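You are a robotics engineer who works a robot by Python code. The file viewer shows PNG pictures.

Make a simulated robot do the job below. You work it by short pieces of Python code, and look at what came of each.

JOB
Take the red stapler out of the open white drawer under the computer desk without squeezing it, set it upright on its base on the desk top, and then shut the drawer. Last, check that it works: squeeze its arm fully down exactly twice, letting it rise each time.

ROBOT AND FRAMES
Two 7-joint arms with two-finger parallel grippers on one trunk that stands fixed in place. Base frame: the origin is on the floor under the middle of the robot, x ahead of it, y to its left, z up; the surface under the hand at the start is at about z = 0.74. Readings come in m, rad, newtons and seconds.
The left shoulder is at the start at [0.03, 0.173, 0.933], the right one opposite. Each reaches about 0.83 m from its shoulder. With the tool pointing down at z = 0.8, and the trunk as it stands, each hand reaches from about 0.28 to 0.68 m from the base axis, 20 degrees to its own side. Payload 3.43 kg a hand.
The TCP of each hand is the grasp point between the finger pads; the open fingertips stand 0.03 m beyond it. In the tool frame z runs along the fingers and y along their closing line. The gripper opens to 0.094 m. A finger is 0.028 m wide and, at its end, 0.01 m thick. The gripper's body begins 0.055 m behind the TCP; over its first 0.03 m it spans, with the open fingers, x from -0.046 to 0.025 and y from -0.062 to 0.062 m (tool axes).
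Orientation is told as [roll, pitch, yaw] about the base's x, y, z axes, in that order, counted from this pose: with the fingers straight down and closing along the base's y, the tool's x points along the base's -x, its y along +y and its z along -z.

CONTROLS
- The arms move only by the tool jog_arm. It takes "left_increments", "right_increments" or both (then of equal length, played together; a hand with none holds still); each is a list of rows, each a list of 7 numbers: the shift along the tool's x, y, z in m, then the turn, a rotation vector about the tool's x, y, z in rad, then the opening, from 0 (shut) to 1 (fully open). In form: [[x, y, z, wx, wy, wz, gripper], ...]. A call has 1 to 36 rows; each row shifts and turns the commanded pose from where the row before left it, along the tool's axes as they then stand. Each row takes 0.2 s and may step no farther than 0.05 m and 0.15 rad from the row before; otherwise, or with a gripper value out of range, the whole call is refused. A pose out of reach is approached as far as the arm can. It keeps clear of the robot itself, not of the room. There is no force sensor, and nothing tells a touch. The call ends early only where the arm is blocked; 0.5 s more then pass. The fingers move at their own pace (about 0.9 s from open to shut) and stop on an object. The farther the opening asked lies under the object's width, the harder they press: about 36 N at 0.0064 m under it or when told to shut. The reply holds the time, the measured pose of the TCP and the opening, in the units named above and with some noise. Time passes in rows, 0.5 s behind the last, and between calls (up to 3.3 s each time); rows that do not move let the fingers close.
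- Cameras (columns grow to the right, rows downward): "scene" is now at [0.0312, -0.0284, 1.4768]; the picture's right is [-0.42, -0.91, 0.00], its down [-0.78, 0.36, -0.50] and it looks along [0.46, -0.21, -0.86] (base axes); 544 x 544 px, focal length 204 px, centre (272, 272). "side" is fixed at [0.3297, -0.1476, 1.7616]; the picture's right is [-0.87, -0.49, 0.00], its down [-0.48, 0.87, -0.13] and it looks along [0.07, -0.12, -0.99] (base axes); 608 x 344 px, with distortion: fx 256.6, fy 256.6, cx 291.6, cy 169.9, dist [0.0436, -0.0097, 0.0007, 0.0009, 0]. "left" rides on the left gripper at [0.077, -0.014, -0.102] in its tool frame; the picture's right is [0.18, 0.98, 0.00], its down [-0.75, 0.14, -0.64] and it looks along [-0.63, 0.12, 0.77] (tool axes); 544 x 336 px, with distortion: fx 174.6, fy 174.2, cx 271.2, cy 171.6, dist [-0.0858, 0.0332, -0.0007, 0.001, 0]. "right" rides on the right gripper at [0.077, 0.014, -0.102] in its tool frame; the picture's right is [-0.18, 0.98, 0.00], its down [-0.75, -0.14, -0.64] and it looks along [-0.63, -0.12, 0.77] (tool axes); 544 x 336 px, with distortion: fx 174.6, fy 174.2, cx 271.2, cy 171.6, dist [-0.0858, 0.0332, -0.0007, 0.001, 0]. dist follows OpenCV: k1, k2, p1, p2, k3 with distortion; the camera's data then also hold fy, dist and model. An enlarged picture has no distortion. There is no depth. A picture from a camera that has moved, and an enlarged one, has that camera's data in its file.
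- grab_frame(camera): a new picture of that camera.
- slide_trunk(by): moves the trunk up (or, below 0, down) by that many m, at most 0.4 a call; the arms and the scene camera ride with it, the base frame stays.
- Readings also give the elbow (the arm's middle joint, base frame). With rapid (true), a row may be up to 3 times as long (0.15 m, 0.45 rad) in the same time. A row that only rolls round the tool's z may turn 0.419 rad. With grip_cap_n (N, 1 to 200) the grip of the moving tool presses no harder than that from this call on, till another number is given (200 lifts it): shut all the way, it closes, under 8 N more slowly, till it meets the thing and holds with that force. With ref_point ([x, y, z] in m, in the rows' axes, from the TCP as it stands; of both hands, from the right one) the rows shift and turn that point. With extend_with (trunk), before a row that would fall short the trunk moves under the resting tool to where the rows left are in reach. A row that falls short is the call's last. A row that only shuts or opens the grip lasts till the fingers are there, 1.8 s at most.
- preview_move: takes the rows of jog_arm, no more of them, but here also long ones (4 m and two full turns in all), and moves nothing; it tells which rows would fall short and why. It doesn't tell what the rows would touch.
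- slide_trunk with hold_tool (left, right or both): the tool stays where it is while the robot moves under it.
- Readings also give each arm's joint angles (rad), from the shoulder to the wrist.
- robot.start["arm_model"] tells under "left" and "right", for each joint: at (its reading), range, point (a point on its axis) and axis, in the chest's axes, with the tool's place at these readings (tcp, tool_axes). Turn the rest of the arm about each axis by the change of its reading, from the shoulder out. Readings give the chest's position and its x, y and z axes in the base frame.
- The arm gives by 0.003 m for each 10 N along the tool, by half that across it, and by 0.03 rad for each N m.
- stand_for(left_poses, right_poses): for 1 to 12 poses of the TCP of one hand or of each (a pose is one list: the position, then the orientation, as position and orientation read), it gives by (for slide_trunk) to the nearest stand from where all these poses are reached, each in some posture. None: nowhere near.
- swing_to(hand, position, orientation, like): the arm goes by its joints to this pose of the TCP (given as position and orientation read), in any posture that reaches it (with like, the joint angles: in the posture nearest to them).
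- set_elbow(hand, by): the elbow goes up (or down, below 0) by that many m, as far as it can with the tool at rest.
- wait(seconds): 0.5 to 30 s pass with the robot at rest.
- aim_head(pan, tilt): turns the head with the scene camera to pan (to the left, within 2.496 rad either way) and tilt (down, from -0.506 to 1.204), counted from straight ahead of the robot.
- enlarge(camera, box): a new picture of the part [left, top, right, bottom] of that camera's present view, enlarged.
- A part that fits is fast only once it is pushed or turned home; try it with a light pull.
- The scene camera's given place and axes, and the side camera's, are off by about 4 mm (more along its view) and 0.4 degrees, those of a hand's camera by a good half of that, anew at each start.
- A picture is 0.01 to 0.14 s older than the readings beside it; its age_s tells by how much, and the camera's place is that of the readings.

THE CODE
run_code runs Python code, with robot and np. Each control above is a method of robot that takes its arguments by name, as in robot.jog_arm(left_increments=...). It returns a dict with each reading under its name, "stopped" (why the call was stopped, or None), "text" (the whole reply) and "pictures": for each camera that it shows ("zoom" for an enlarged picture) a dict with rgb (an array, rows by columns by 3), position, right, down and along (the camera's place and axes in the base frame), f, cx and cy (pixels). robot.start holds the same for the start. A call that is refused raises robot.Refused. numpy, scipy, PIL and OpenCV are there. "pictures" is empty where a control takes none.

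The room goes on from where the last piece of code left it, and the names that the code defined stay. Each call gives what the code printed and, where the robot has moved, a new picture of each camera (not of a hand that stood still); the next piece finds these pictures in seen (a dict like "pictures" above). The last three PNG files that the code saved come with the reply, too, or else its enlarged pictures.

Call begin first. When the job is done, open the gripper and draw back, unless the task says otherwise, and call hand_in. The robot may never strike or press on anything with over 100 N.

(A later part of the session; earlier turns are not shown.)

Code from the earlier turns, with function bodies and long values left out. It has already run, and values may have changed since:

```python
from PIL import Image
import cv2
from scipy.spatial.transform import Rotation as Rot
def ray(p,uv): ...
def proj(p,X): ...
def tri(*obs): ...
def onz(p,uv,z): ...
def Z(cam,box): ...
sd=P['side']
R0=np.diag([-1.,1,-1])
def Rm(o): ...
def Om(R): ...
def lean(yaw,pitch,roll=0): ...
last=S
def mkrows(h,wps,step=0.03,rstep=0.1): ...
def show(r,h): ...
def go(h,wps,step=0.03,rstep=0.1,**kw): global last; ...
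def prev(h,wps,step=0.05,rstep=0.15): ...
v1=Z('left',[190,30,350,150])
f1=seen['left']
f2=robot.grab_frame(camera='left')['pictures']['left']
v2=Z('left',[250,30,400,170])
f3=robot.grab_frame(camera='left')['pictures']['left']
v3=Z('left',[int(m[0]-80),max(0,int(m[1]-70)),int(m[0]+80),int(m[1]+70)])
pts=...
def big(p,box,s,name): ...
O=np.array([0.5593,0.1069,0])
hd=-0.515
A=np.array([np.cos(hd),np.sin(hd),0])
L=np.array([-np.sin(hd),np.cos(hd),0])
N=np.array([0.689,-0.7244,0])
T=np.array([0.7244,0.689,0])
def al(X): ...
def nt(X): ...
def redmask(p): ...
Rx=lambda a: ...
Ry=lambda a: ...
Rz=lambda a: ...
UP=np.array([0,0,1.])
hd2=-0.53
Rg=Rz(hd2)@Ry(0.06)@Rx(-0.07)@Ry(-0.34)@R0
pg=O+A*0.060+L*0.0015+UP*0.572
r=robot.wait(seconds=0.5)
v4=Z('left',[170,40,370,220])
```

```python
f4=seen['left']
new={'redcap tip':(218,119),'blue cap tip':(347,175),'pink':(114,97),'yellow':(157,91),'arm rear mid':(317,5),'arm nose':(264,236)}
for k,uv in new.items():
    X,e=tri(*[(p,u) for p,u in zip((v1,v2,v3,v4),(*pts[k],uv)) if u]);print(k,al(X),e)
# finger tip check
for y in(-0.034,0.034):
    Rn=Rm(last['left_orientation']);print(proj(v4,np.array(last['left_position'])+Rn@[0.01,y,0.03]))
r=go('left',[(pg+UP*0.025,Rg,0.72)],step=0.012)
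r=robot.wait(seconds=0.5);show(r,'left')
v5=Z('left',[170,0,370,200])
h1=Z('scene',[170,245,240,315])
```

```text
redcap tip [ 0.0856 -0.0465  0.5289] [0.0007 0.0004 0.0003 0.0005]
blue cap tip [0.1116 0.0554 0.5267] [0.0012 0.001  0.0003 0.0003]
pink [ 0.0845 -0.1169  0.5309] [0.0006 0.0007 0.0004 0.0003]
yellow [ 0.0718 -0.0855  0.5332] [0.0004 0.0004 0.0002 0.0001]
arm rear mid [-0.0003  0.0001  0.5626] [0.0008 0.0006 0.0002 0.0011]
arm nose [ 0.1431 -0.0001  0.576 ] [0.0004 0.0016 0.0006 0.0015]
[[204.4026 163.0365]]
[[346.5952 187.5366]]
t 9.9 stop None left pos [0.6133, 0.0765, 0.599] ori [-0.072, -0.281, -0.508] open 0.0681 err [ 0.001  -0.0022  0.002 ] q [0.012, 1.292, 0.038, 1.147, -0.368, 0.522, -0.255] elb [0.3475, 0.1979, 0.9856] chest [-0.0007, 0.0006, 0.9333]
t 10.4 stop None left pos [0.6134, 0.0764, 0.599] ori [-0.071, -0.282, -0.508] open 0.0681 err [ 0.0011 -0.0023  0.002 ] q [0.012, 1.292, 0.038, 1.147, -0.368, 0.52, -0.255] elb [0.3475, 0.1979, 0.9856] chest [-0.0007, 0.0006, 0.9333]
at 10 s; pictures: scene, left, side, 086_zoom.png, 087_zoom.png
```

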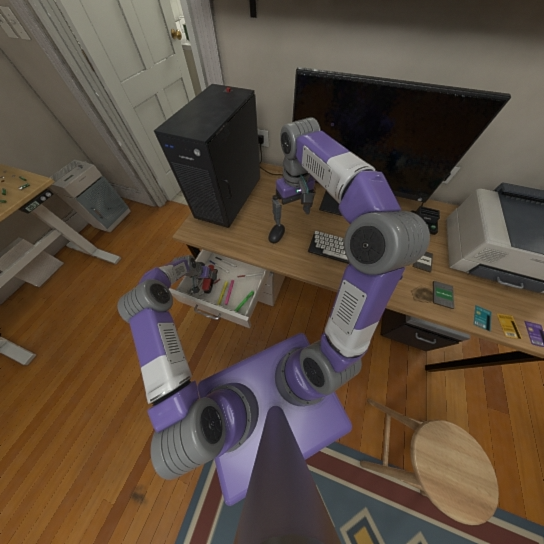

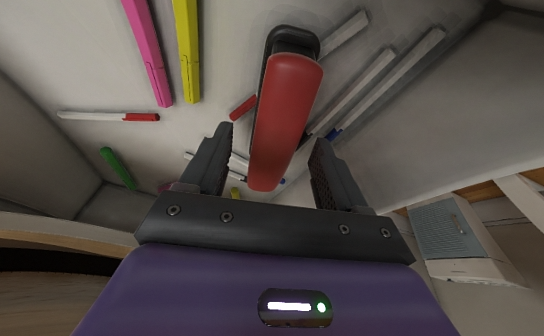

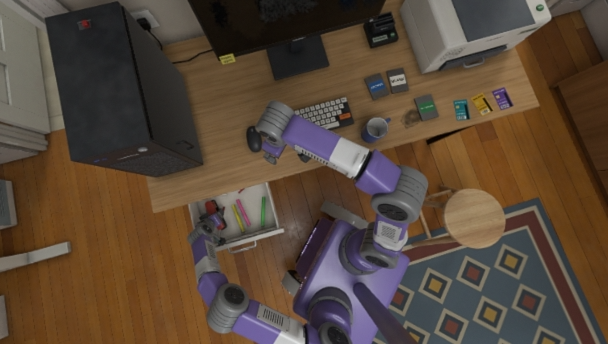

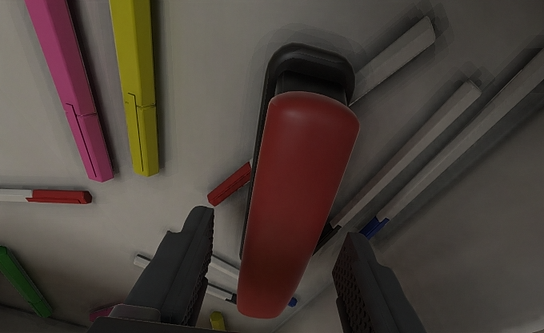

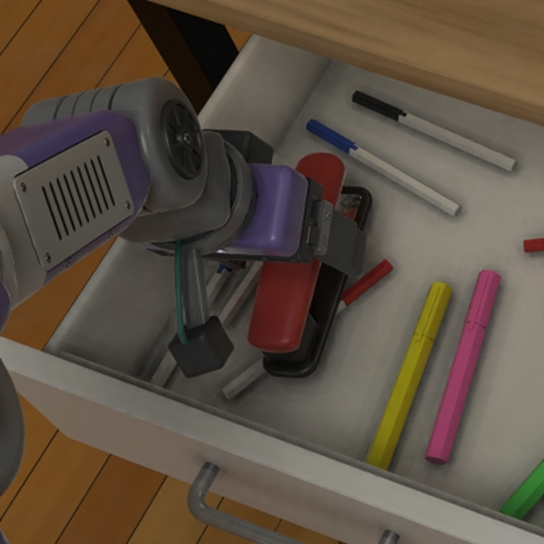

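```python
pg2=pg+L*0.001-UP*0.001
r=go('left',[(pg2,Rg,0.72)],step=0.008)
r=robot.wait(seconds=0.5);show(r,'left')
v6=Z('left',[170,20,390,220])
r=go('left',[(None,None,0.45),(None,None,0.45)],grip_cap_n=25)
r=go('left',[(None,None,0.0),(None,None,0.0),(None,None,0.0)],grip_cap_n=25)
r=robot.wait(seconds=0.5);show(r,'left')
v7=Z('left',[170,20,390,220])
h1=Z('scene',[170,245,240,315])
```

```text
t 11.6 stop None left pos [0.6106, 0.0784, 0.5709] ori [-0.071, -0.282, -0.508] open 0.0681 err [-0.0021 -0.0011 -0.0001] q [0.03, 1.363, 0.038, 1.087, -0.372, 0.504, -0.269] elb [0.3562, 0.192, 0.9619] chest [-0.0007, 0.0007, 0.9333]
t 12.1 stop None left pos [0.6105, 0.0783, 0.571] ori [-0.071, -0.282, -0.508] open 0.0681 err [-0.0022 -0.0012  0.    ] q [0.03, 1.363, 0.038, 1.089, -0.372, 0.504, -0.269] elb [0.3562, 0.192, 0.9619] chest [-0.0007, 0.0006, 0.9333]
t 13.5 stop None left pos [0.6104, 0.0779, 0.5711] ori [-0.071, -0.281, -0.507] open 0.0421 err [-0.0023 -0.0016  0.0001] q [0.03, 1.363, 0.038, 1.089, -0.372, 0.504, -0.269] elb [0.3562, 0.192, 0.9619] chest [-0.0007, 0.0006, 0.9333]
t 14.7 stop None left pos [0.6103, 0.0779, 0.5711] ori [-0.069, -0.281, -0.507] open 0.0404 err [-0.0024 -0.0016  0.0001] q [0.028, 1.363, 0.037, 1.089, -0.372, 0.504, -0.269] elb [0.3504, 0.1908, 0.9616] chest [-0.0007, 0.0006, 0.9333]
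t 15.2 stop None left pos [0.6103, 0.0779, 0.5711] ori [-0.069, -0.281, -0.507] open 0.0404 err [-0.0024 -0.0016  0.0001] q [0.028, 1.363, 0.037, 1.089, -0.372, 0.504, -0.269] elb [0.3537, 0.1918, 0.9618] chest [-0.0007, 0.0006, 0.9333]
at 15 s; pictures: scene, left, side, 091_zoom.png, 095_zoom.png, 096_zoom.png
```

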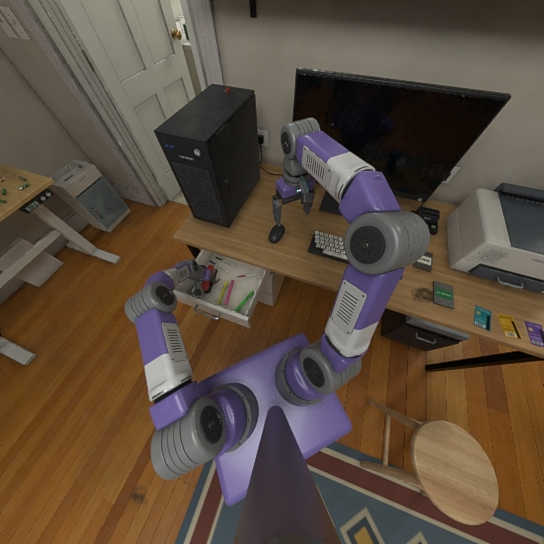

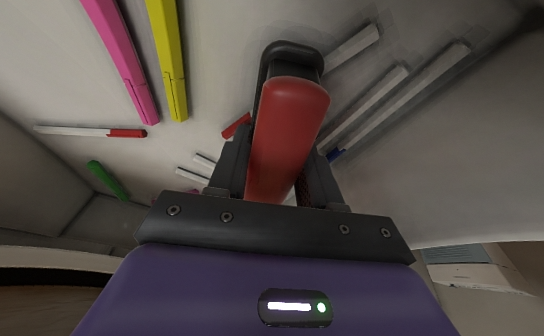

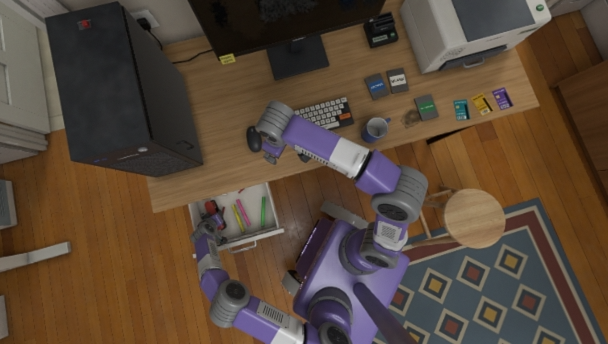

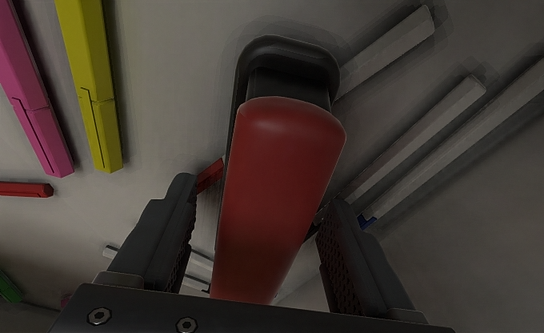

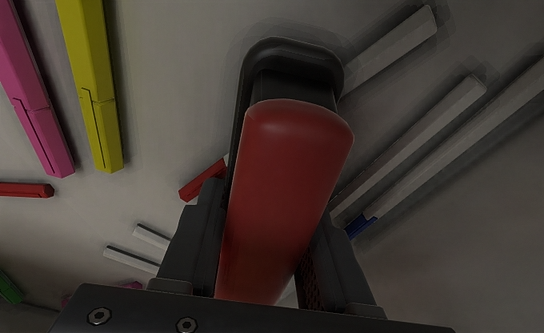

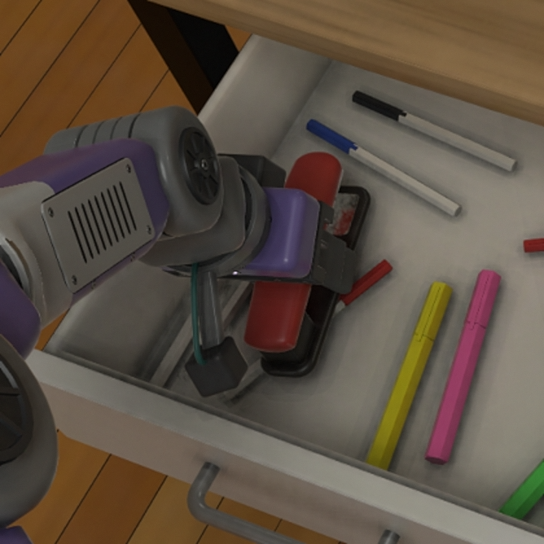

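```python
r=go('left',[(pg2+UP*0.025,Rg,0.0)],step=0.005)
r=robot.wait(seconds=0.5);show(r,'left')
v8=Z('left',[170,20,390,220])
h1=Z('scene',[170,245,240,315])
h2=Z('side',[185,190,255,250])
```

```text
t 16.7 stop None left pos [0.6123, 0.0787, 0.5978] ori [-0.071, -0.281, -0.507] open 0.0404 err [-0.0004 -0.0008  0.0018] q [0.016, 1.297, 0.038, 1.138, -0.367, 0.524, -0.262] elb [0.3503, 0.1974, 0.9813] chest [-0.0005, 0.0006, 0.9333]
t 17.2 stop None left pos [0.6119, 0.0789, 0.5976] ori [-0.071, -0.281, -0.507] open 0.0404 err [-0.0008 -0.0006  0.0016] q [0.016, 1.295, 0.038, 1.14, -0.367, 0.522, -0.26] elb [0.3503, 0.1974, 0.9813] chest [-0.0006, 0.0006, 0.9333]
at 17 s; pictures: scene, left, side, 100_zoom.png, 101_zoom.png, 102_zoom.png
```

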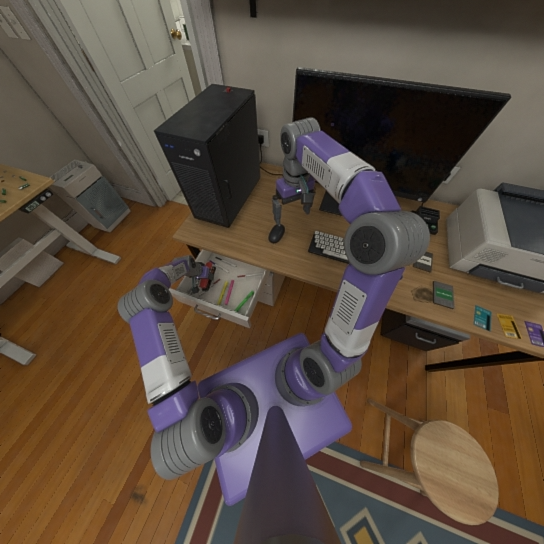

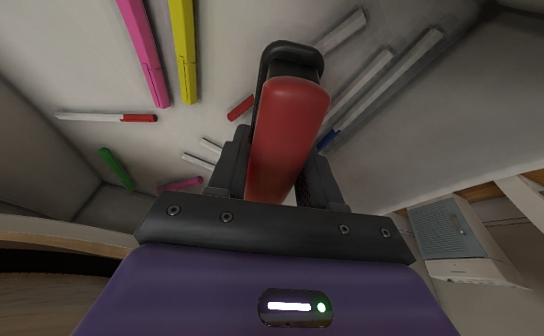

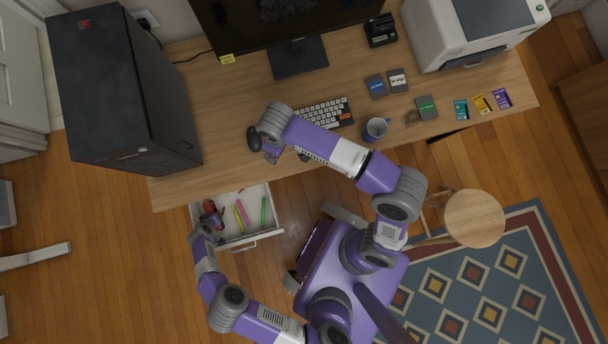

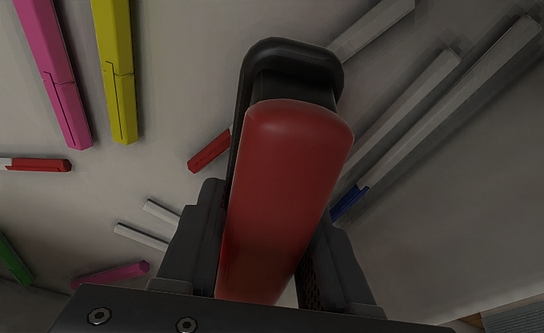

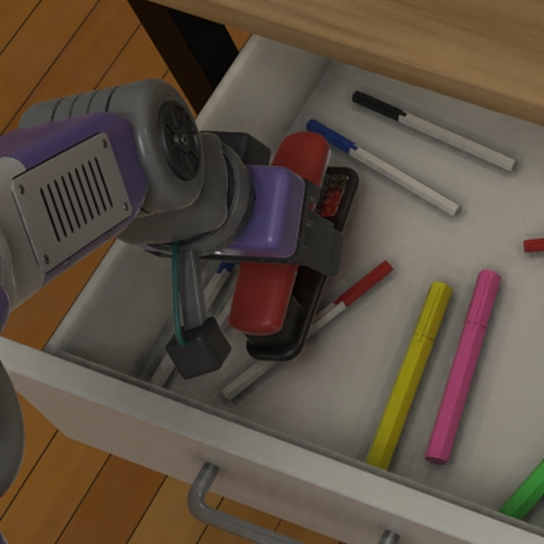

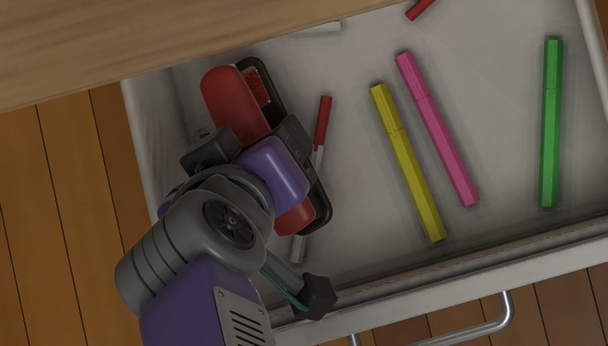

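```python
Rc=Rz(hd2)@Ry(-0.34)@R0
r=go('left',[(pg2+UP*0.045,Rg,0.0),(pg2+UP*0.085-N*0.042,Rg,0.0),(pg2+UP*0.26-N*0.042,Rg,0.0),(pg2+UP*0.28-N*0.042,Rc,0.0)],step=0.015,rstep=0.04)
r=robot.wait(seconds=0.5);show(r,'left')
v9=Z('left',[170,20,390,220])
```

```text
t 21.6 stop None left pos [0.5847, 0.1098, 0.8534] ori [-0.005, -0.341, -0.529] open 0.0404 err [ 0.0009 -0.0001  0.0024] q [-0.089, 0.681, 0.063, 1.463, -0.351, 0.756, -0.22] elb [0.2595, 0.2322, 1.1554] chest [-0.0007, 0.0006, 0.9333]
t 22.1 stop None left pos [0.5849, 0.1099, 0.8533] ori [-0.005, -0.342, -0.528] open 0.0404 err [ 0.0011 -0.      0.0023] q [-0.089, 0.682, 0.065, 1.461, -0.349, 0.759, -0.222] elb [0.2617, 0.2299, 1.1541] chest [-0.0006, 0.0006, 0.9333]
at 22 s; pictures: scene, left, side, 106_zoom.png
```

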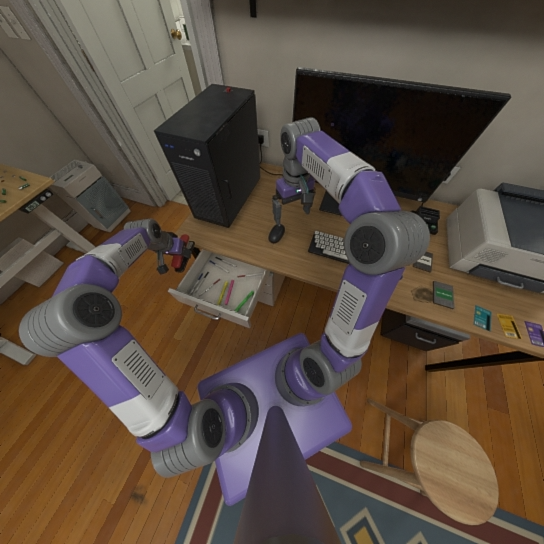

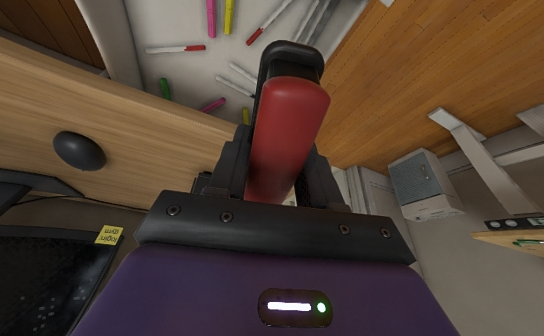

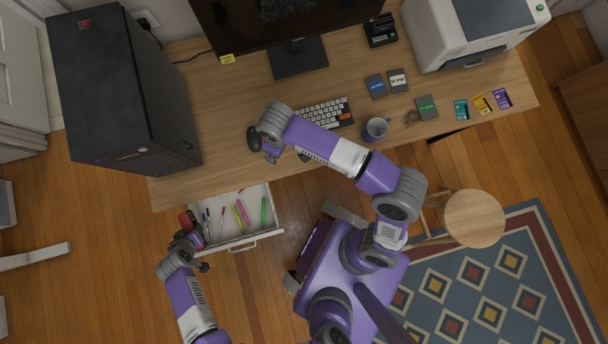

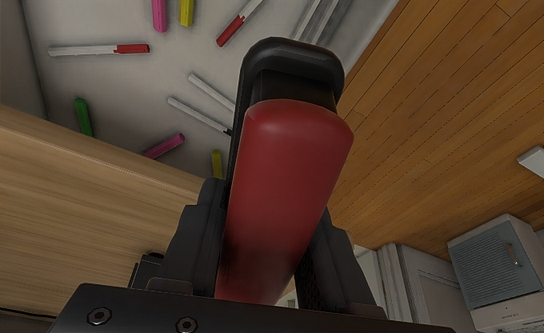

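```python
print('mug',onz(sd,(375,128),0.83))
Rv=lean(0.75,-0.5)
pv=np.array([0.43,-0.33,0.86])
print('cam',pv+Rv@[0.077,0.014,-0.102])
prev('right',[([0.42,-0.33,1.0],lean(0.4,-0.2),1.0),(pv,Rv,1.0)])
pp=N*0.53+T*0.31;print(pp)
Rp=Rz(-0.62)@Ry(-0.34)@R0
prev('left',[([0.55,-0.05,0.85],Rp,0),(pp+UP*0.85,Rp,0),(pp+UP*0.77,Rp,0)])
```

```text
mug [ 0.1971 -0.5473  0.83  ]
cam [ 0.3352 -0.3992  0.9126]
7 every row is in reach
[ 0.5897 -0.1703  0.    ]
9 every row is in reach
at 22 s; pictures: scene, side
```

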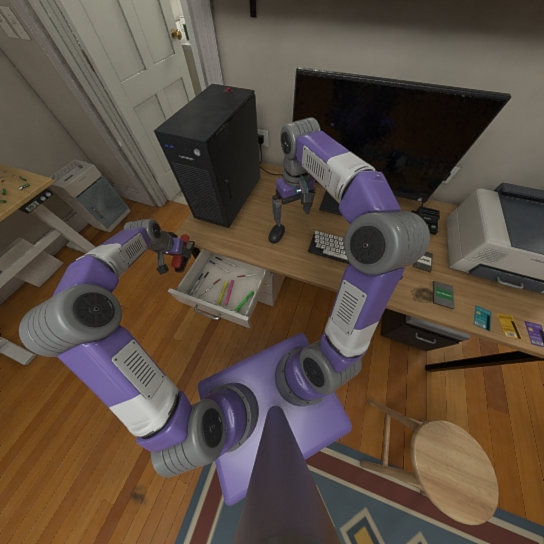

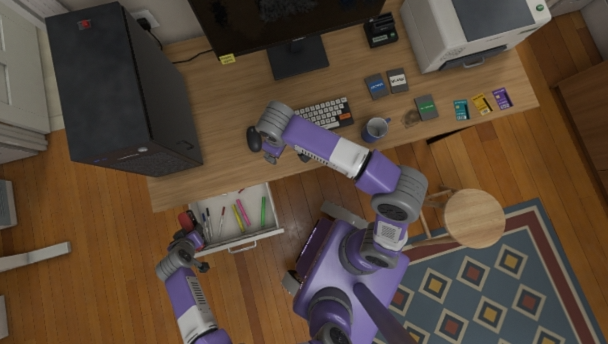

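```python
r=go('right',[([0.42,-0.33,1.0],lean(0.4,-0.2),1.0),(pv,Rv,1.0)],step=0.025,rstep=0.08)
r=robot.wait(seconds=0.5);show(r,'right')
```

```text
t 25.0 stop None right pos [0.4316, -0.3315, 0.858] ori [0.001, -0.501, 0.748] open 0.0939 err [ 0.0016 -0.0015 -0.002 ] q [0.401, 0.216, -0.098, 1.93, 0.3, 0.703, -1.508] elb [0.1223, -0.3197, 1.2059] chest [-0.0006, 0.0007, 0.9333]
t 25.5 stop None right pos [0.4315, -0.3317, 0.8584] ori [0.001, -0.501, 0.748] open 0.0939 err [ 0.0015 -0.0017 -0.0016] q [0.4, 0.215, -0.098, 1.93, 0.298, 0.702, -1.506] elb [0.1223, -0.3197, 1.2059] chest [-0.0006, 0.0006, 0.9333]
at 25 s; pictures: scene, right, side
```

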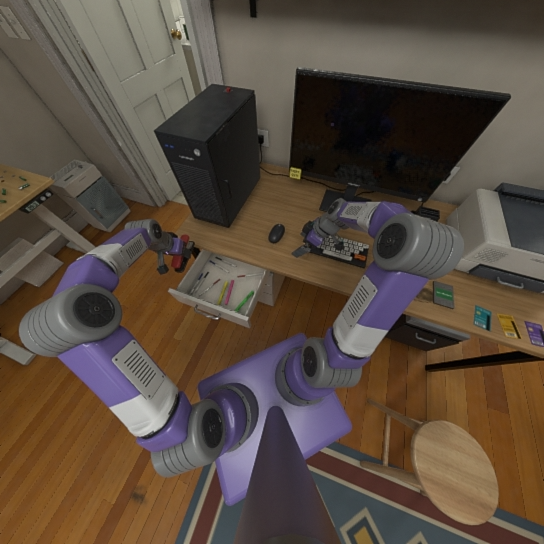

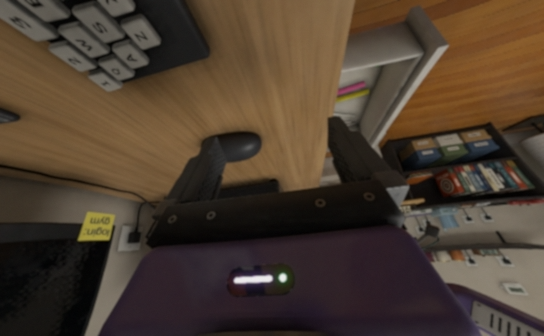

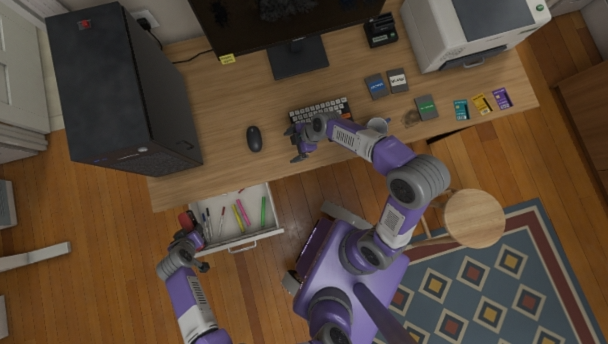

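```python
Rv=lean(0.8,-0.8)
pv=np.array([0.45,-0.32,0.85])
prev('right',[(pv,Rv,1.0)])
r=go('right',[(pv,Rv,1.0)],step=0.02,rstep=0.08)
r=go('left',[([0.56,-0.06,0.86],Rp,0)],step=0.02,rstep=0.05)
r=robot.wait(seconds=0.7);d1=robot.grab_frame(camera='left')['pictures']['left']; dz1=Z('left',[40,0,260,170])
r=go('left',[(pp+UP*0.86,Rp,0)],step=0.02,rstep=0.05)
r=robot.wait(seconds=0.7);d2=robot.grab_frame(camera='left')['pictures']['left']; dz2=Z('left',[40,0,260,170])
```

```text
3 every row is in reach
t 26.7 stop None right pos [0.4491, -0.3217, 0.8504] ori [-0.002, -0.8, 0.798] open 0.0939 err [-0.0009 -0.0017  0.0004] q [0.63, 0.295, 0.037, 1.939, 0.773, 0.745, -2.032] elb [0.1334, -0.3441, 1.189] chest [-0.0005, 0.0006, 0.9333]
t 28.9 stop None left pos [0.5595, -0.0608, 0.8604] ori [0.0, -0.339, -0.622] open 0.0404 err [-0.0005 -0.0008  0.0004] q [-0.414, 0.831, 0.049, 1.363, -0.4, 0.798, 0.03] elb [0.2672, 0.1388, 1.1496] chest [-0.0006, 0.0007, 0.9333]
t 31.1 stop None left pos [0.5896, -0.171, 0.861] ori [0.001, -0.338, -0.619] open 0.0404 err [-0.0001 -0.0007  0.001 ] q [-0.557, 1.194, 0.063, 0.754, -0.375, 1.068, 0.066] elb [0.2931, 0.0445, 1.0702] chest [-0.0004, 0.0003, 0.9333]
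at 32 s; pictures: scene, right, left, side, 119_zoom.png, 123_zoom.png
```

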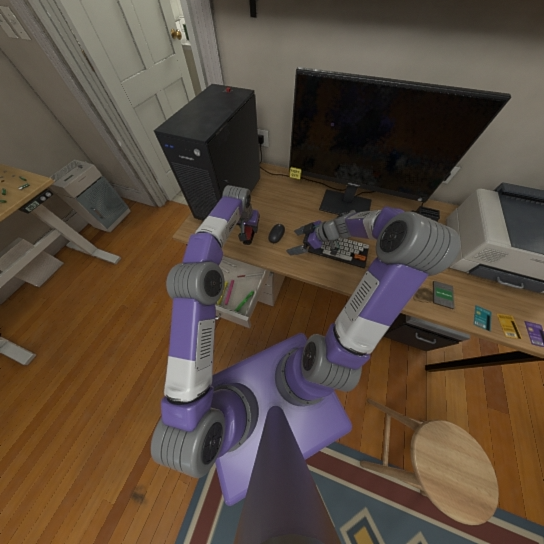

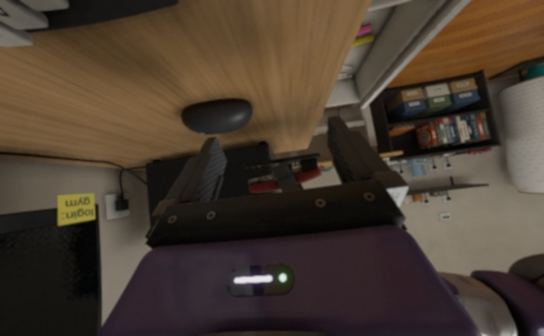

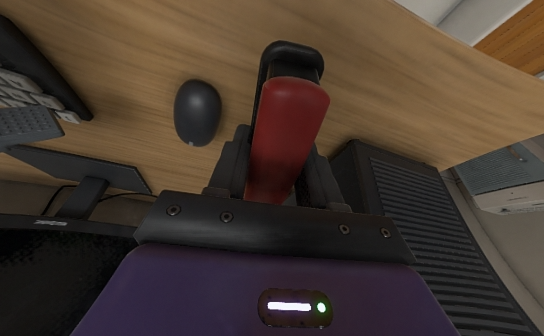

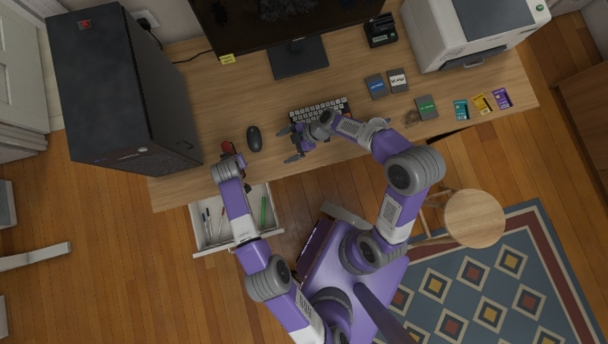

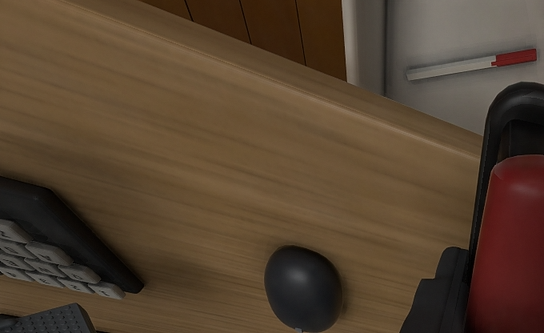

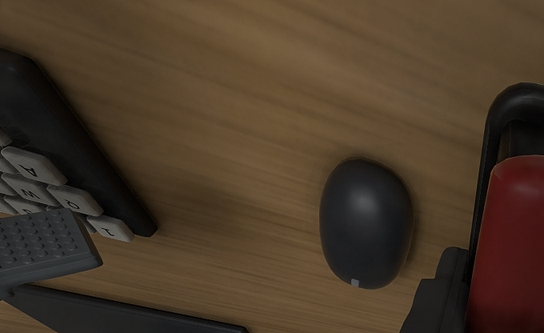

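```python
def ortho(p,z,n0,n1,t0,t1,res=0.001):
    nn,tt=np.meshgrid(np.arange(n0,n1,res),np.arange(t0,t1,res),indexing='ij')
    X=nn[...,None]*N+tt[...,None]*T+UP*z
    uv=proj(p,X.reshape(-1,3)).reshape(*nn.shape,2).astype(np.float32)
    return cv2.remap(p['rgb'],uv[...,0],uv[...,1],cv2.INTER_LINEAR)
def hp(a):
    g=a.astype(np.float32).mean(2);return cv2.GaussianBlur(g,(0,0),0.8)-cv2.GaussianBlur(g,(0,0),6)
out=[]
for z in np.arange(0.725,0.756,0.001):
    a1=hp(ortho(dz1,z,0.49,0.57,0.17,0.26));a2=hp(ortho(dz2,z,0.49,0.57,0.17,0.26))
    out.append((round(z,3),round(float(np.corrcoef(a1.ravel(),a2.ravel())[0,1]),2)))
print(out)
print('kb corner',tri((dz1,(141,290)),(dz2,(152,236))))
w1=Z('right',[230,140,340,205])
w1['rgb'].shape
im=np.clip(255*(w1['rgb'][::-1,::-1]/255.)**0.55,0,255).astype(np.uint8);Image.fromarray(im).resize((1088,int(im.shape[0]*2)),Image.BICUBIC).save('w1.png')
```

```text
[(np.float64(0.725), -0.02), (np.float64(0.726), -0.04), (np.float64(0.727), -0.05), (np.float64(0.728), -0.06), (np.float64(0.729), -0.07), (np.float64(0.73), -0.08), (np.float64(0.731), -0.07), (np.float64(0.732), -0.07), (np.float64(0.733), -0.06), (np.float64(0.734), -0.03), (np.float64(0.735), 0.01), (np.float64(0.736), 0.05), (np.float64(0.737), 0.09), (np.float64(0.738), 0.14), (np.float64(0.739), 0.17), (np.float64(0.74), 0.18), (np.float64(0.741), 0.18), (np.float64(0.742), 0.18), (np.float64(0.743), 0.17), (np.float64(0.744), 0.16), (np.float64(0.745), 0.15), (np.float64(0.746), 0.15), (np.float64(0.747), 0.17), (np.float64(0.748), 0.18), (np.float64(0.749), 0.18), (np.float64(0.75), 0.17), (np.float64(0.751), 0.14), (np.float64(0.752), 0.11), (np.float64(0.753), 0.09), (np.float64(0.754), 0.06), (np.float64(0.755), 0.05), (np.float64(0.756), 0.04)]
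kb corner (array([ 0.5329, -0.4846,  0.74  ]), array([0.0006, 0.0006]))
at 32 s; pictures: w1.png
```

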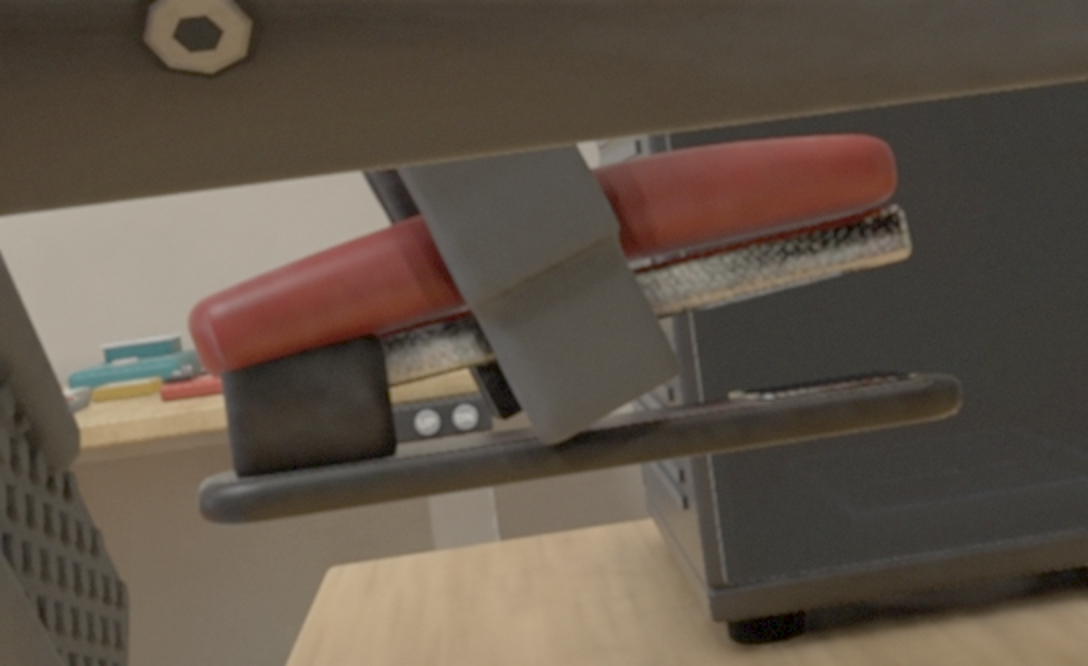

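```python
def unflip(p,uv,s=2):
    H,W=p['rgb'].shape[:2];return (W-1-((uv[0]+.5)/s-.5),H-1-((uv[1]+.5)/s-.5))
def flipsave(p,name,s=2,g=0.55):
    im=np.clip(255*(p['rgb'][::-1,::-1]/255.)**g,0,255).astype(np.uint8);Image.fromarray(im).resize((im.shape[1]*s,im.shape[0]*s),Image.BICUBIC).save(name)
def onplane(p,uv,P0,n):
    o,d=ray(p,uv);return o+d*((P0-o)@n)/(d@n)
lp=np.array(r['left_position']);Rl=Rm(r['left_orientation'])
Ap=np.array([np.cos(-0.62),np.sin(-0.62),0]);Lp=np.array([-Ap[1],Ap[0],0])
for k,uv,l in (('base bottom rear',(235,522),-0.02),('base bottom mid',(580,472),-0.02),('base bottom front',(935,418),-0.02),('base rear end',(199,497),-0.01),('base front end',(962,392),-0.01),('finger corner',(550,444),-0.027),('finger corner2',(680,372),-0.027),('arm top nose',(850,134),0),('arm nose',(897,170),-0.005),('mag nose bottom',(910,256),-0.01),('anvil top',(900,376),-0.01),('hinge',(300,360),-0.015),('arm top mid',(640,160),0)):
    X=onplane(w1,unflip(w1,uv),lp+Lp*l,Lp)-lp;print(k,np.array([X@Ap,X@Lp,X[2]]))
for s_ in(1,-1):
    X=Rl@[0.014*s_,-0.025,0.03];print('model corner',X@Ap,X@Lp,X[2])
print('tower foot',onplane(w1,unflip(w1,(770,643)),T*0.455,T))
```

```text
base bottom rear [-0.06  -0.02  -0.041]
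base bottom mid [ 0.002  -0.02   -0.0427]
base bottom front [ 0.0736 -0.02   -0.0442]
base rear end [-0.0654 -0.01   -0.0369]
base front end [ 0.0846 -0.01   -0.0415]
finger corner [-0.0042 -0.027  -0.0358]
finger corner2 [ 0.0215 -0.027  -0.0267]
arm top nose [ 0.0713 -0.      0.0132]
arm nose [ 0.0784 -0.005   0.0047]
mag nose bottom [ 0.0768 -0.01   -0.0127]
anvil top [ 0.0715 -0.01   -0.0362]
hinge [-0.0446 -0.015  -0.015 ]
arm top mid [0.0266 0.     0.0132]
model corner -0.003194393658122165 -0.025026805615277082 -0.03293106208205384
model corner 0.02319337294719484 -0.025053193390678328 -0.023567031044694663
tower foot [ 0.7338 -0.1115  0.7376]
at 32 s; pictures: none, as the robot has not moved
```

```python
v10=Z('left',[240,30,350,110])
im=np.clip(255*(v10['rgb']/255.)**0.5,0,255).astype(np.uint8);Image.fromarray(im).resize((im.shape[1]*2,im.shape[0]*2),Image.BICUBIC).save('v10.png')
for a_ in(-0.064,):
  for z_ in(-0.036,):
    print((proj(v10,[lp+Ap*a_+Lp*l+UP*z_ for l in(-0.02,-0.01,0,0.01,0.02)])+.5)*2)
print((proj(v10,[lp+Ap*-0.058+Lp*l+UP*-0.033 for l in(-0.014,0,0.014)])+.5)*2)
print((proj(v10,[lp+Ap*-0.058+Lp*l+UP*-0.013 for l in(-0.018,0,0.018)])+.5)*2)
```

```text
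[[274.6488  80.7473]
 [421.0108 115.0055]
 [563.7003 148.4042]
 [702.8539 180.9752]
 [838.6014 212.749 ]]
[[345.2536 220.4762]
 [538.8158 263.6995]
 [725.9419 305.4856]]
[[260.7025 368.6819]
 [541.5669 427.3314]
 [809.0775 483.1924]]
at 32 s; pictures: v10.png
```

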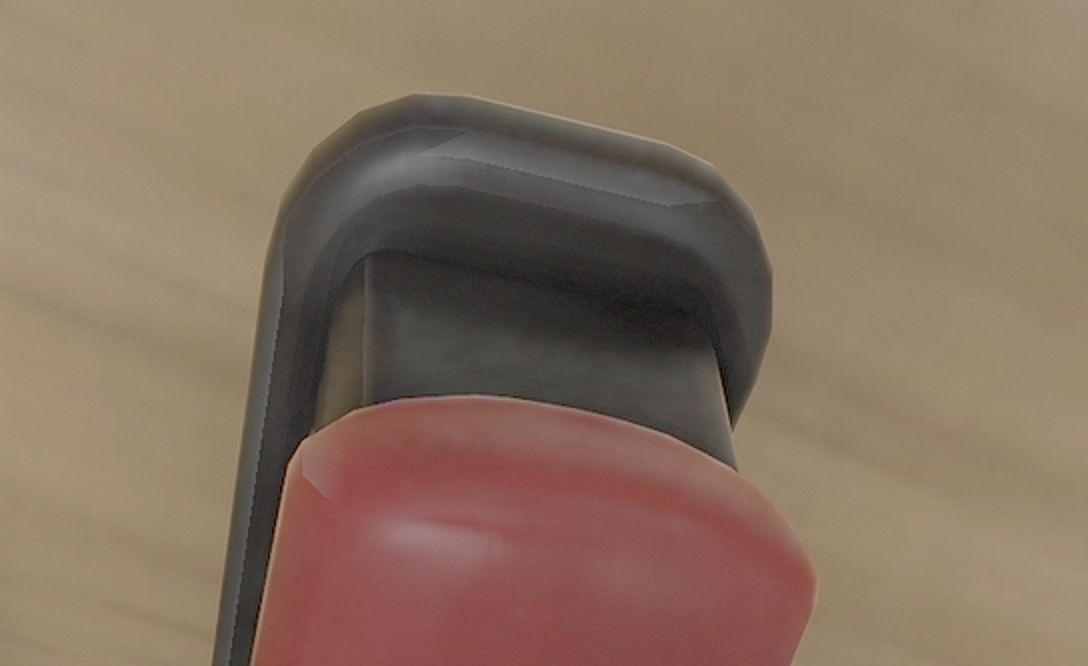

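```python
Rp2=Rz(-0.62)@Ry(-0.024)@Rx(0.055)@Ry(-0.34)@R0
pp=N*0.533+T*0.315
prev('left',[(pp+UP*0.792,Rp2,0),(pp+UP*0.775,Rp2,0)])
r=go('left',[(pp+UP*0.84,Rp2,0),(pp+UP*0.792,Rp2,0)],step=0.01,rstep=0.03)
r=robot.wait(seconds=0.7);show(r,'left')
lp=np.array(r['left_position'])
rf=robot.grab_frame(camera='right')['pictures']['right'];m=proj(rf,lp-UP*0.02)[0];print(m)
bx=[int(m[0]-55),int(m[1]-33),int(m[0]+55),int(m[1]+33)]
w2=Z('right',bx);flipsave(w2,'w2.png')
```

```text
3 every row is in reach
t 33.8 stop None left pos [0.5961, -0.1707, 0.7944] ori [0.057, -0.36, -0.643] open 0.0401 err [ 0.0007 -0.0016  0.0024] q [-0.548, 1.25, 0.01, 0.874, -0.422, 0.871, 0.112] elb [0.2996, 0.0444, 1.0558] chest [-0.0006, 0.0006, 0.9333]
t 34.5 stop None left pos [0.5961, -0.1708, 0.7948] ori [0.056, -0.357, -0.641] open 0.0401 err [ 0.0007 -0.0017  0.0028] q [-0.548, 1.248, 0.01, 0.874, -0.422, 0.873, 0.112] elb [0.2996, 0.0444, 1.0558] chest [-0.0006, 0.0006, 0.9333]
[280.0003 137.6909]
at 34 s; pictures: scene, left, side, w2.png
```

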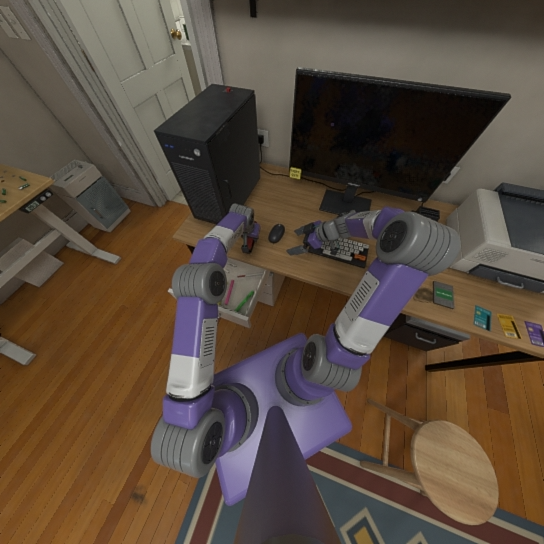

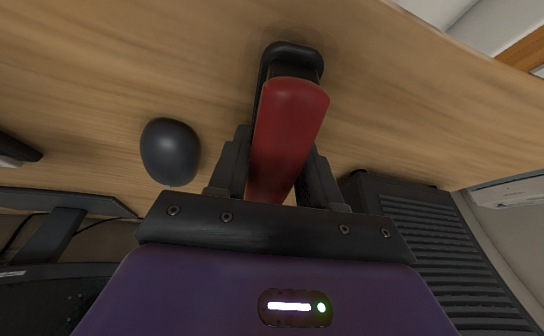

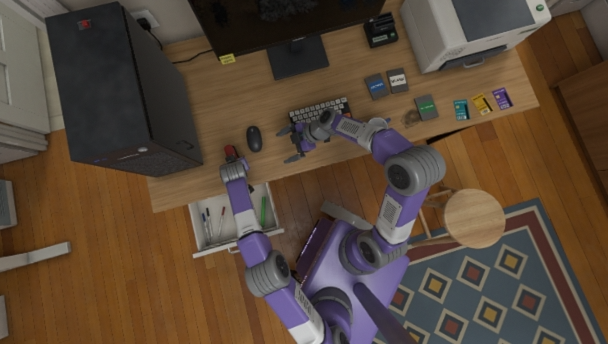

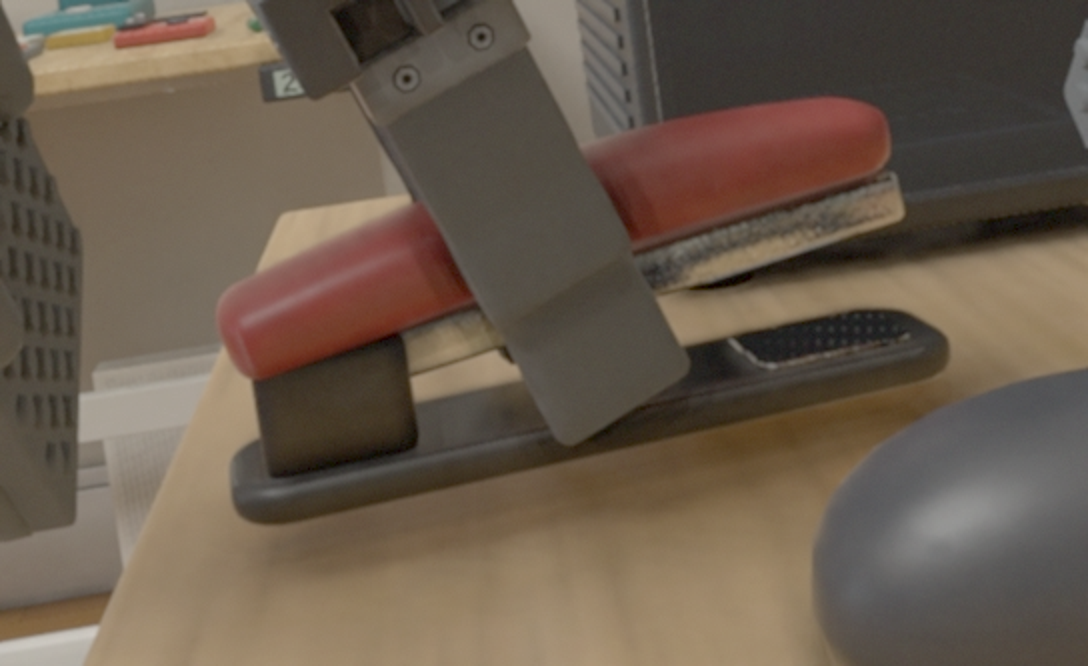

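```python
def shift(pa,pb,box,rng=40):
    x0,y0,x1,y1=box
    a=pa['rgb'].astype(np.float32).mean(2)[y0:y1,x0:x1]
    H,W=pb['rgb'].shape[:2]
    X0,Y0=max(0,x0-rng),max(0,y0-rng)
    b=pb['rgb'].astype(np.float32).mean(2)[Y0:min(H,y1+rng),X0:min(W,x1+rng)]
    m=cv2.matchTemplate(b,a,cv2.TM_CCOEFF_NORMED);_,s,_,l=cv2.minMaxLoc(m)
    dx=dy=0
    if 0<l[1]<m.shape[0]-1:
        u,v,w=m[l[1]-1:l[1]+2,l[0]];dy=0.5*(u-w)/(u-2*v+w)
    if 0<l[0]<m.shape[1]-1:
        u,v,w=m[l[1],l[0]-1:l[0]+2];dx=0.5*(u-w)/(u-2*v+w)
    return round(float(l[0]+X0-x0+dx),1),round(float(l[1]+Y0-y0+dy),1),round(s,2)
def fbox(p,b):
    u0,v0=unflip(p,(b[2],b[3]));u1,v1=unflip(p,(b[0],b[1]));return [int(u0),int(v0),int(u1),int(v1)]
B={'rear':fbox(w2,(240,400,430,530)),'front':fbox(w2,(720,305,950,400)),'screws':fbox(w2,(370,20,510,110)),'nose':fbox(w2,(780,130,915,240))}
ws=[]
for z in (0.784,0.781,0.779):
    r=go('left',[(pp+UP*z,Rp2,0)],step=0.003)
    r=robot.wait(seconds=0.5)
    w=Z('right',bx);ws.append(w);print(z,r['left_position'],{k:shift(w2,w,b) for k,b in B.items()})
flipsave(w,'w3.png')
```

```text
t 35.3 stop None left pos [0.598, -0.1684, 0.7853] ori [0.056, -0.357, -0.641] open 0.0401 err [0.0026 0.0007 0.0013] q [-0.543, 1.26, 0.007, 0.878, -0.424, 0.857, 0.113] elb [0.3013, 0.0421, 1.0515] chest [-0.0005, 0.0006, 0.9333]
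0.784 [0.5979, -0.1684, 0.7856] {'rear': (-3.0, -19.6, 0.95), 'front': (-1.6, -17.3, 0.96), 'screws': (-3.0, -21.6, 0.92), 'nose': (-2.4, -17.2, 0.62)}
t 36.4 stop None left pos [0.5965, -0.1695, 0.7827] ori [0.056, -0.359, -0.64] open 0.0401 err [ 0.0011 -0.0004  0.0017] q [-0.543, 1.258, 0.005, 0.888, -0.426, 0.846, 0.117] elb [0.3013, 0.0421, 1.0515] chest [-0.0006, 0.0006, 0.9333]
0.781 [0.5964, -0.1695, 0.7828] {'rear': (-1.8, -26.9, 0.91), 'front': (-0.6, -23.3, 0.91), 'screws': (-1.9, -29.4, 0.88), 'nose': (29.9, 22.9, 0.43)}
t 37.7 stop None left pos [0.5949, -0.1687, 0.7815] ori [0.056, -0.365, -0.639] open 0.0402 err [-0.0005  0.0004  0.0025] q [-0.543, 1.251, 0.002, 0.911, -0.428, 0.829, 0.124] elb [0.2993, 0.0427, 1.052] chest [-0.0007, 0.0006, 0.9334]
0.779 [0.5949, -0.1687, 0.7815] {'rear': (0.3, -32.1, 0.91), 'front': (1.2, -26.5, 0.88), 'screws': (0.9, -34.6, 0.86), 'nose': (21.7, 20.7, 0.44)}
at 38 s; pictures: scene, left, side, w3.png
```

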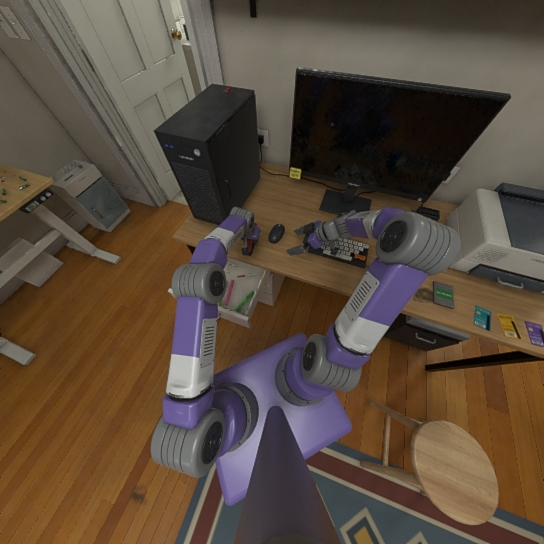

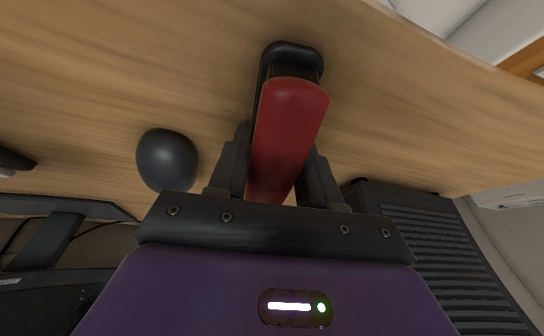

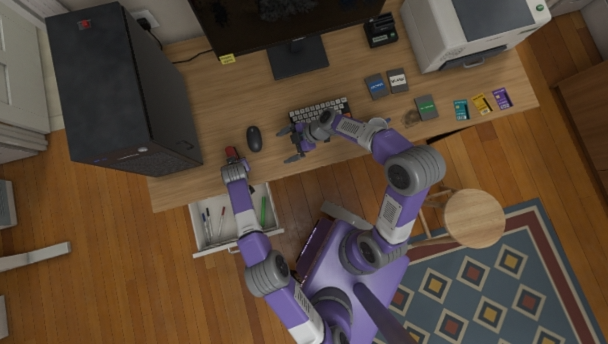

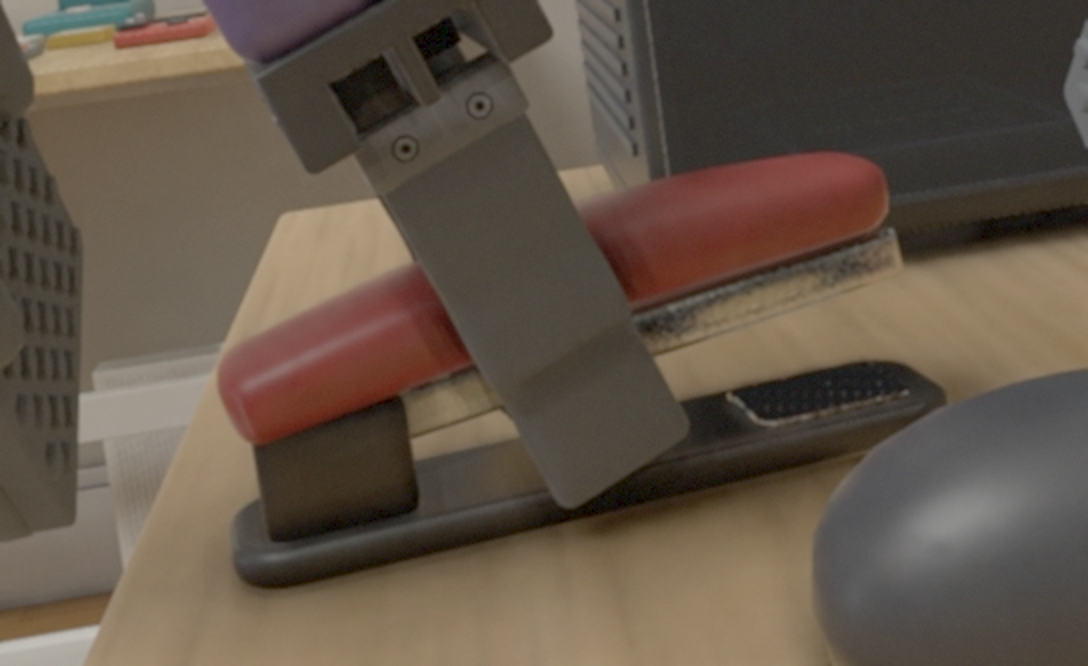

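```python
r=go('left',[(pp+UP*0.7775,Rp2,0)],step=0.003)
r=robot.wait(seconds=0.5)
w=Z('right',bx);ws.append(w);print(r['left_position'],r['left_orientation'],{k:shift(w2,w,b) for k,b in B.items()})
flipsave(w,'w3.png')
```

```text
t 38.4 stop None left pos [0.5949, -0.1687, 0.7815] ori [0.056, -0.363, -0.639] open 0.0402 err [-0.0005  0.0004  0.004 ] q [-0.543, 1.251, 0.003, 0.909, -0.428, 0.831, 0.122] elb [0.2993, 0.0427, 1.052] chest [-0.0007, 0.0006, 0.9333]
[0.595, -0.1687, 0.7813] [0.055, -0.362, -0.641] {'rear': (0.4, -32.2, 0.91), 'front': (1.5, -27.0, 0.88), 'screws': (0.8, -34.9, 0.86), 'nose': (22.6, 19.9, 0.44)}
at 39 s; pictures: scene, side, w3.png
```

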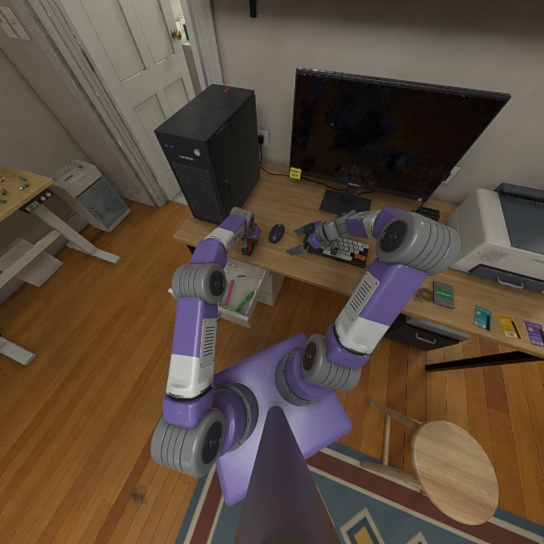

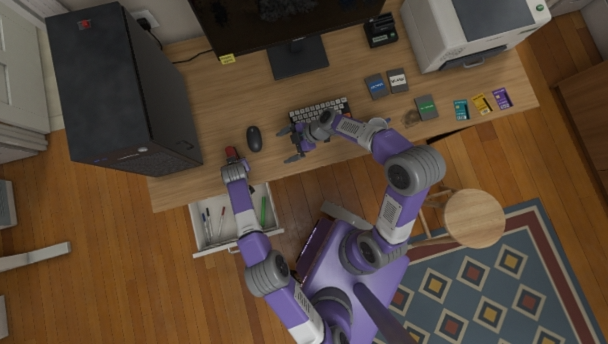

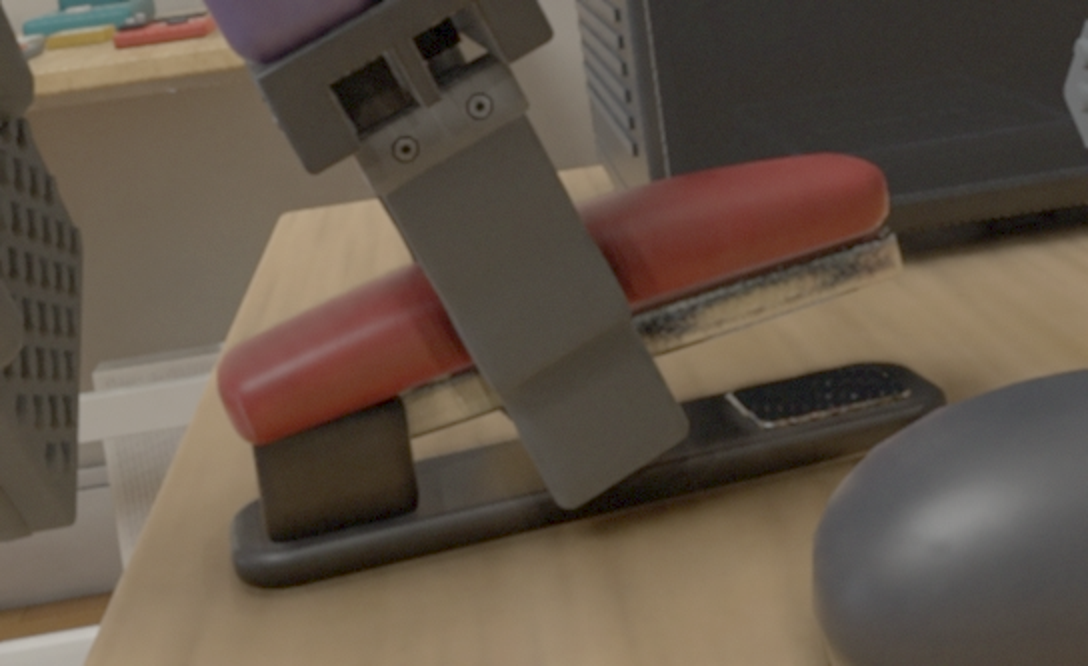

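```python
r=go('left',[(pp+UP*0.779,Rp2,0),(None,None,0.5),(None,None,0.6),(None,None,0.75),(None,None,0.75),(None,None,0.75)],step=0.003)
w=Z('right',bx);print({k:shift(w2,w,b) for k,b in B.items()})
r=go('left',[(pp+UP*0.80,Rp2,0.75),(pp+UP*0.87-Ap*0.02,Rp,0.75)],step=0.012)
r=robot.wait(seconds=0.5)
w4=Z('right',bx);print({k:shift(w2,w4,b) for k,b in B.items()});flipsave(w4,'w4.png')
e1=Z('left',[190,20,370,180])
Image.fromarray(e1['rgb']).save('e1.png')
```

```text
t 41.0 stop None left pos [0.5959, -0.1687, 0.7811] ori [0.056, -0.368, -0.644] open 0.0705 err [0.0005 0.0004 0.0021] q [-0.545, 1.251, 0.002, 0.915, -0.428, 0.82, 0.126] elb [0.3016, 0.0392, 1.0552] chest [-0.0007, 0.0006, 0.9333]
{'rear': (0.3, -32.3, 0.91), 'front': (1.7, -28.3, 0.86), 'screws': (-21.8, -27.0, 0.63), 'nose': (27.9, 17.9, 0.44)}
t 43.4 stop None left pos [0.58, -0.158, 0.8688] ori [0.004, -0.341, -0.623] open 0.0705 err [ 0.0009 -0.0006 -0.0012] q [-0.552, 1.094, 0.047, 0.916, -0.375, 1.002, 0.082] elb [0.2869, 0.0626, 1.0953] chest [-0.0007, 0.0006, 0.9333]
{'rear': (0.4, -32.3, 0.88), 'front': (1.2, -28.6, 0.82), 'screws': (-19.4, -2.0, 0.5), 'nose': (25.8, 17.8, 0.43)}
at 44 s; pictures: scene, left, side, w4.png, e1.png
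```

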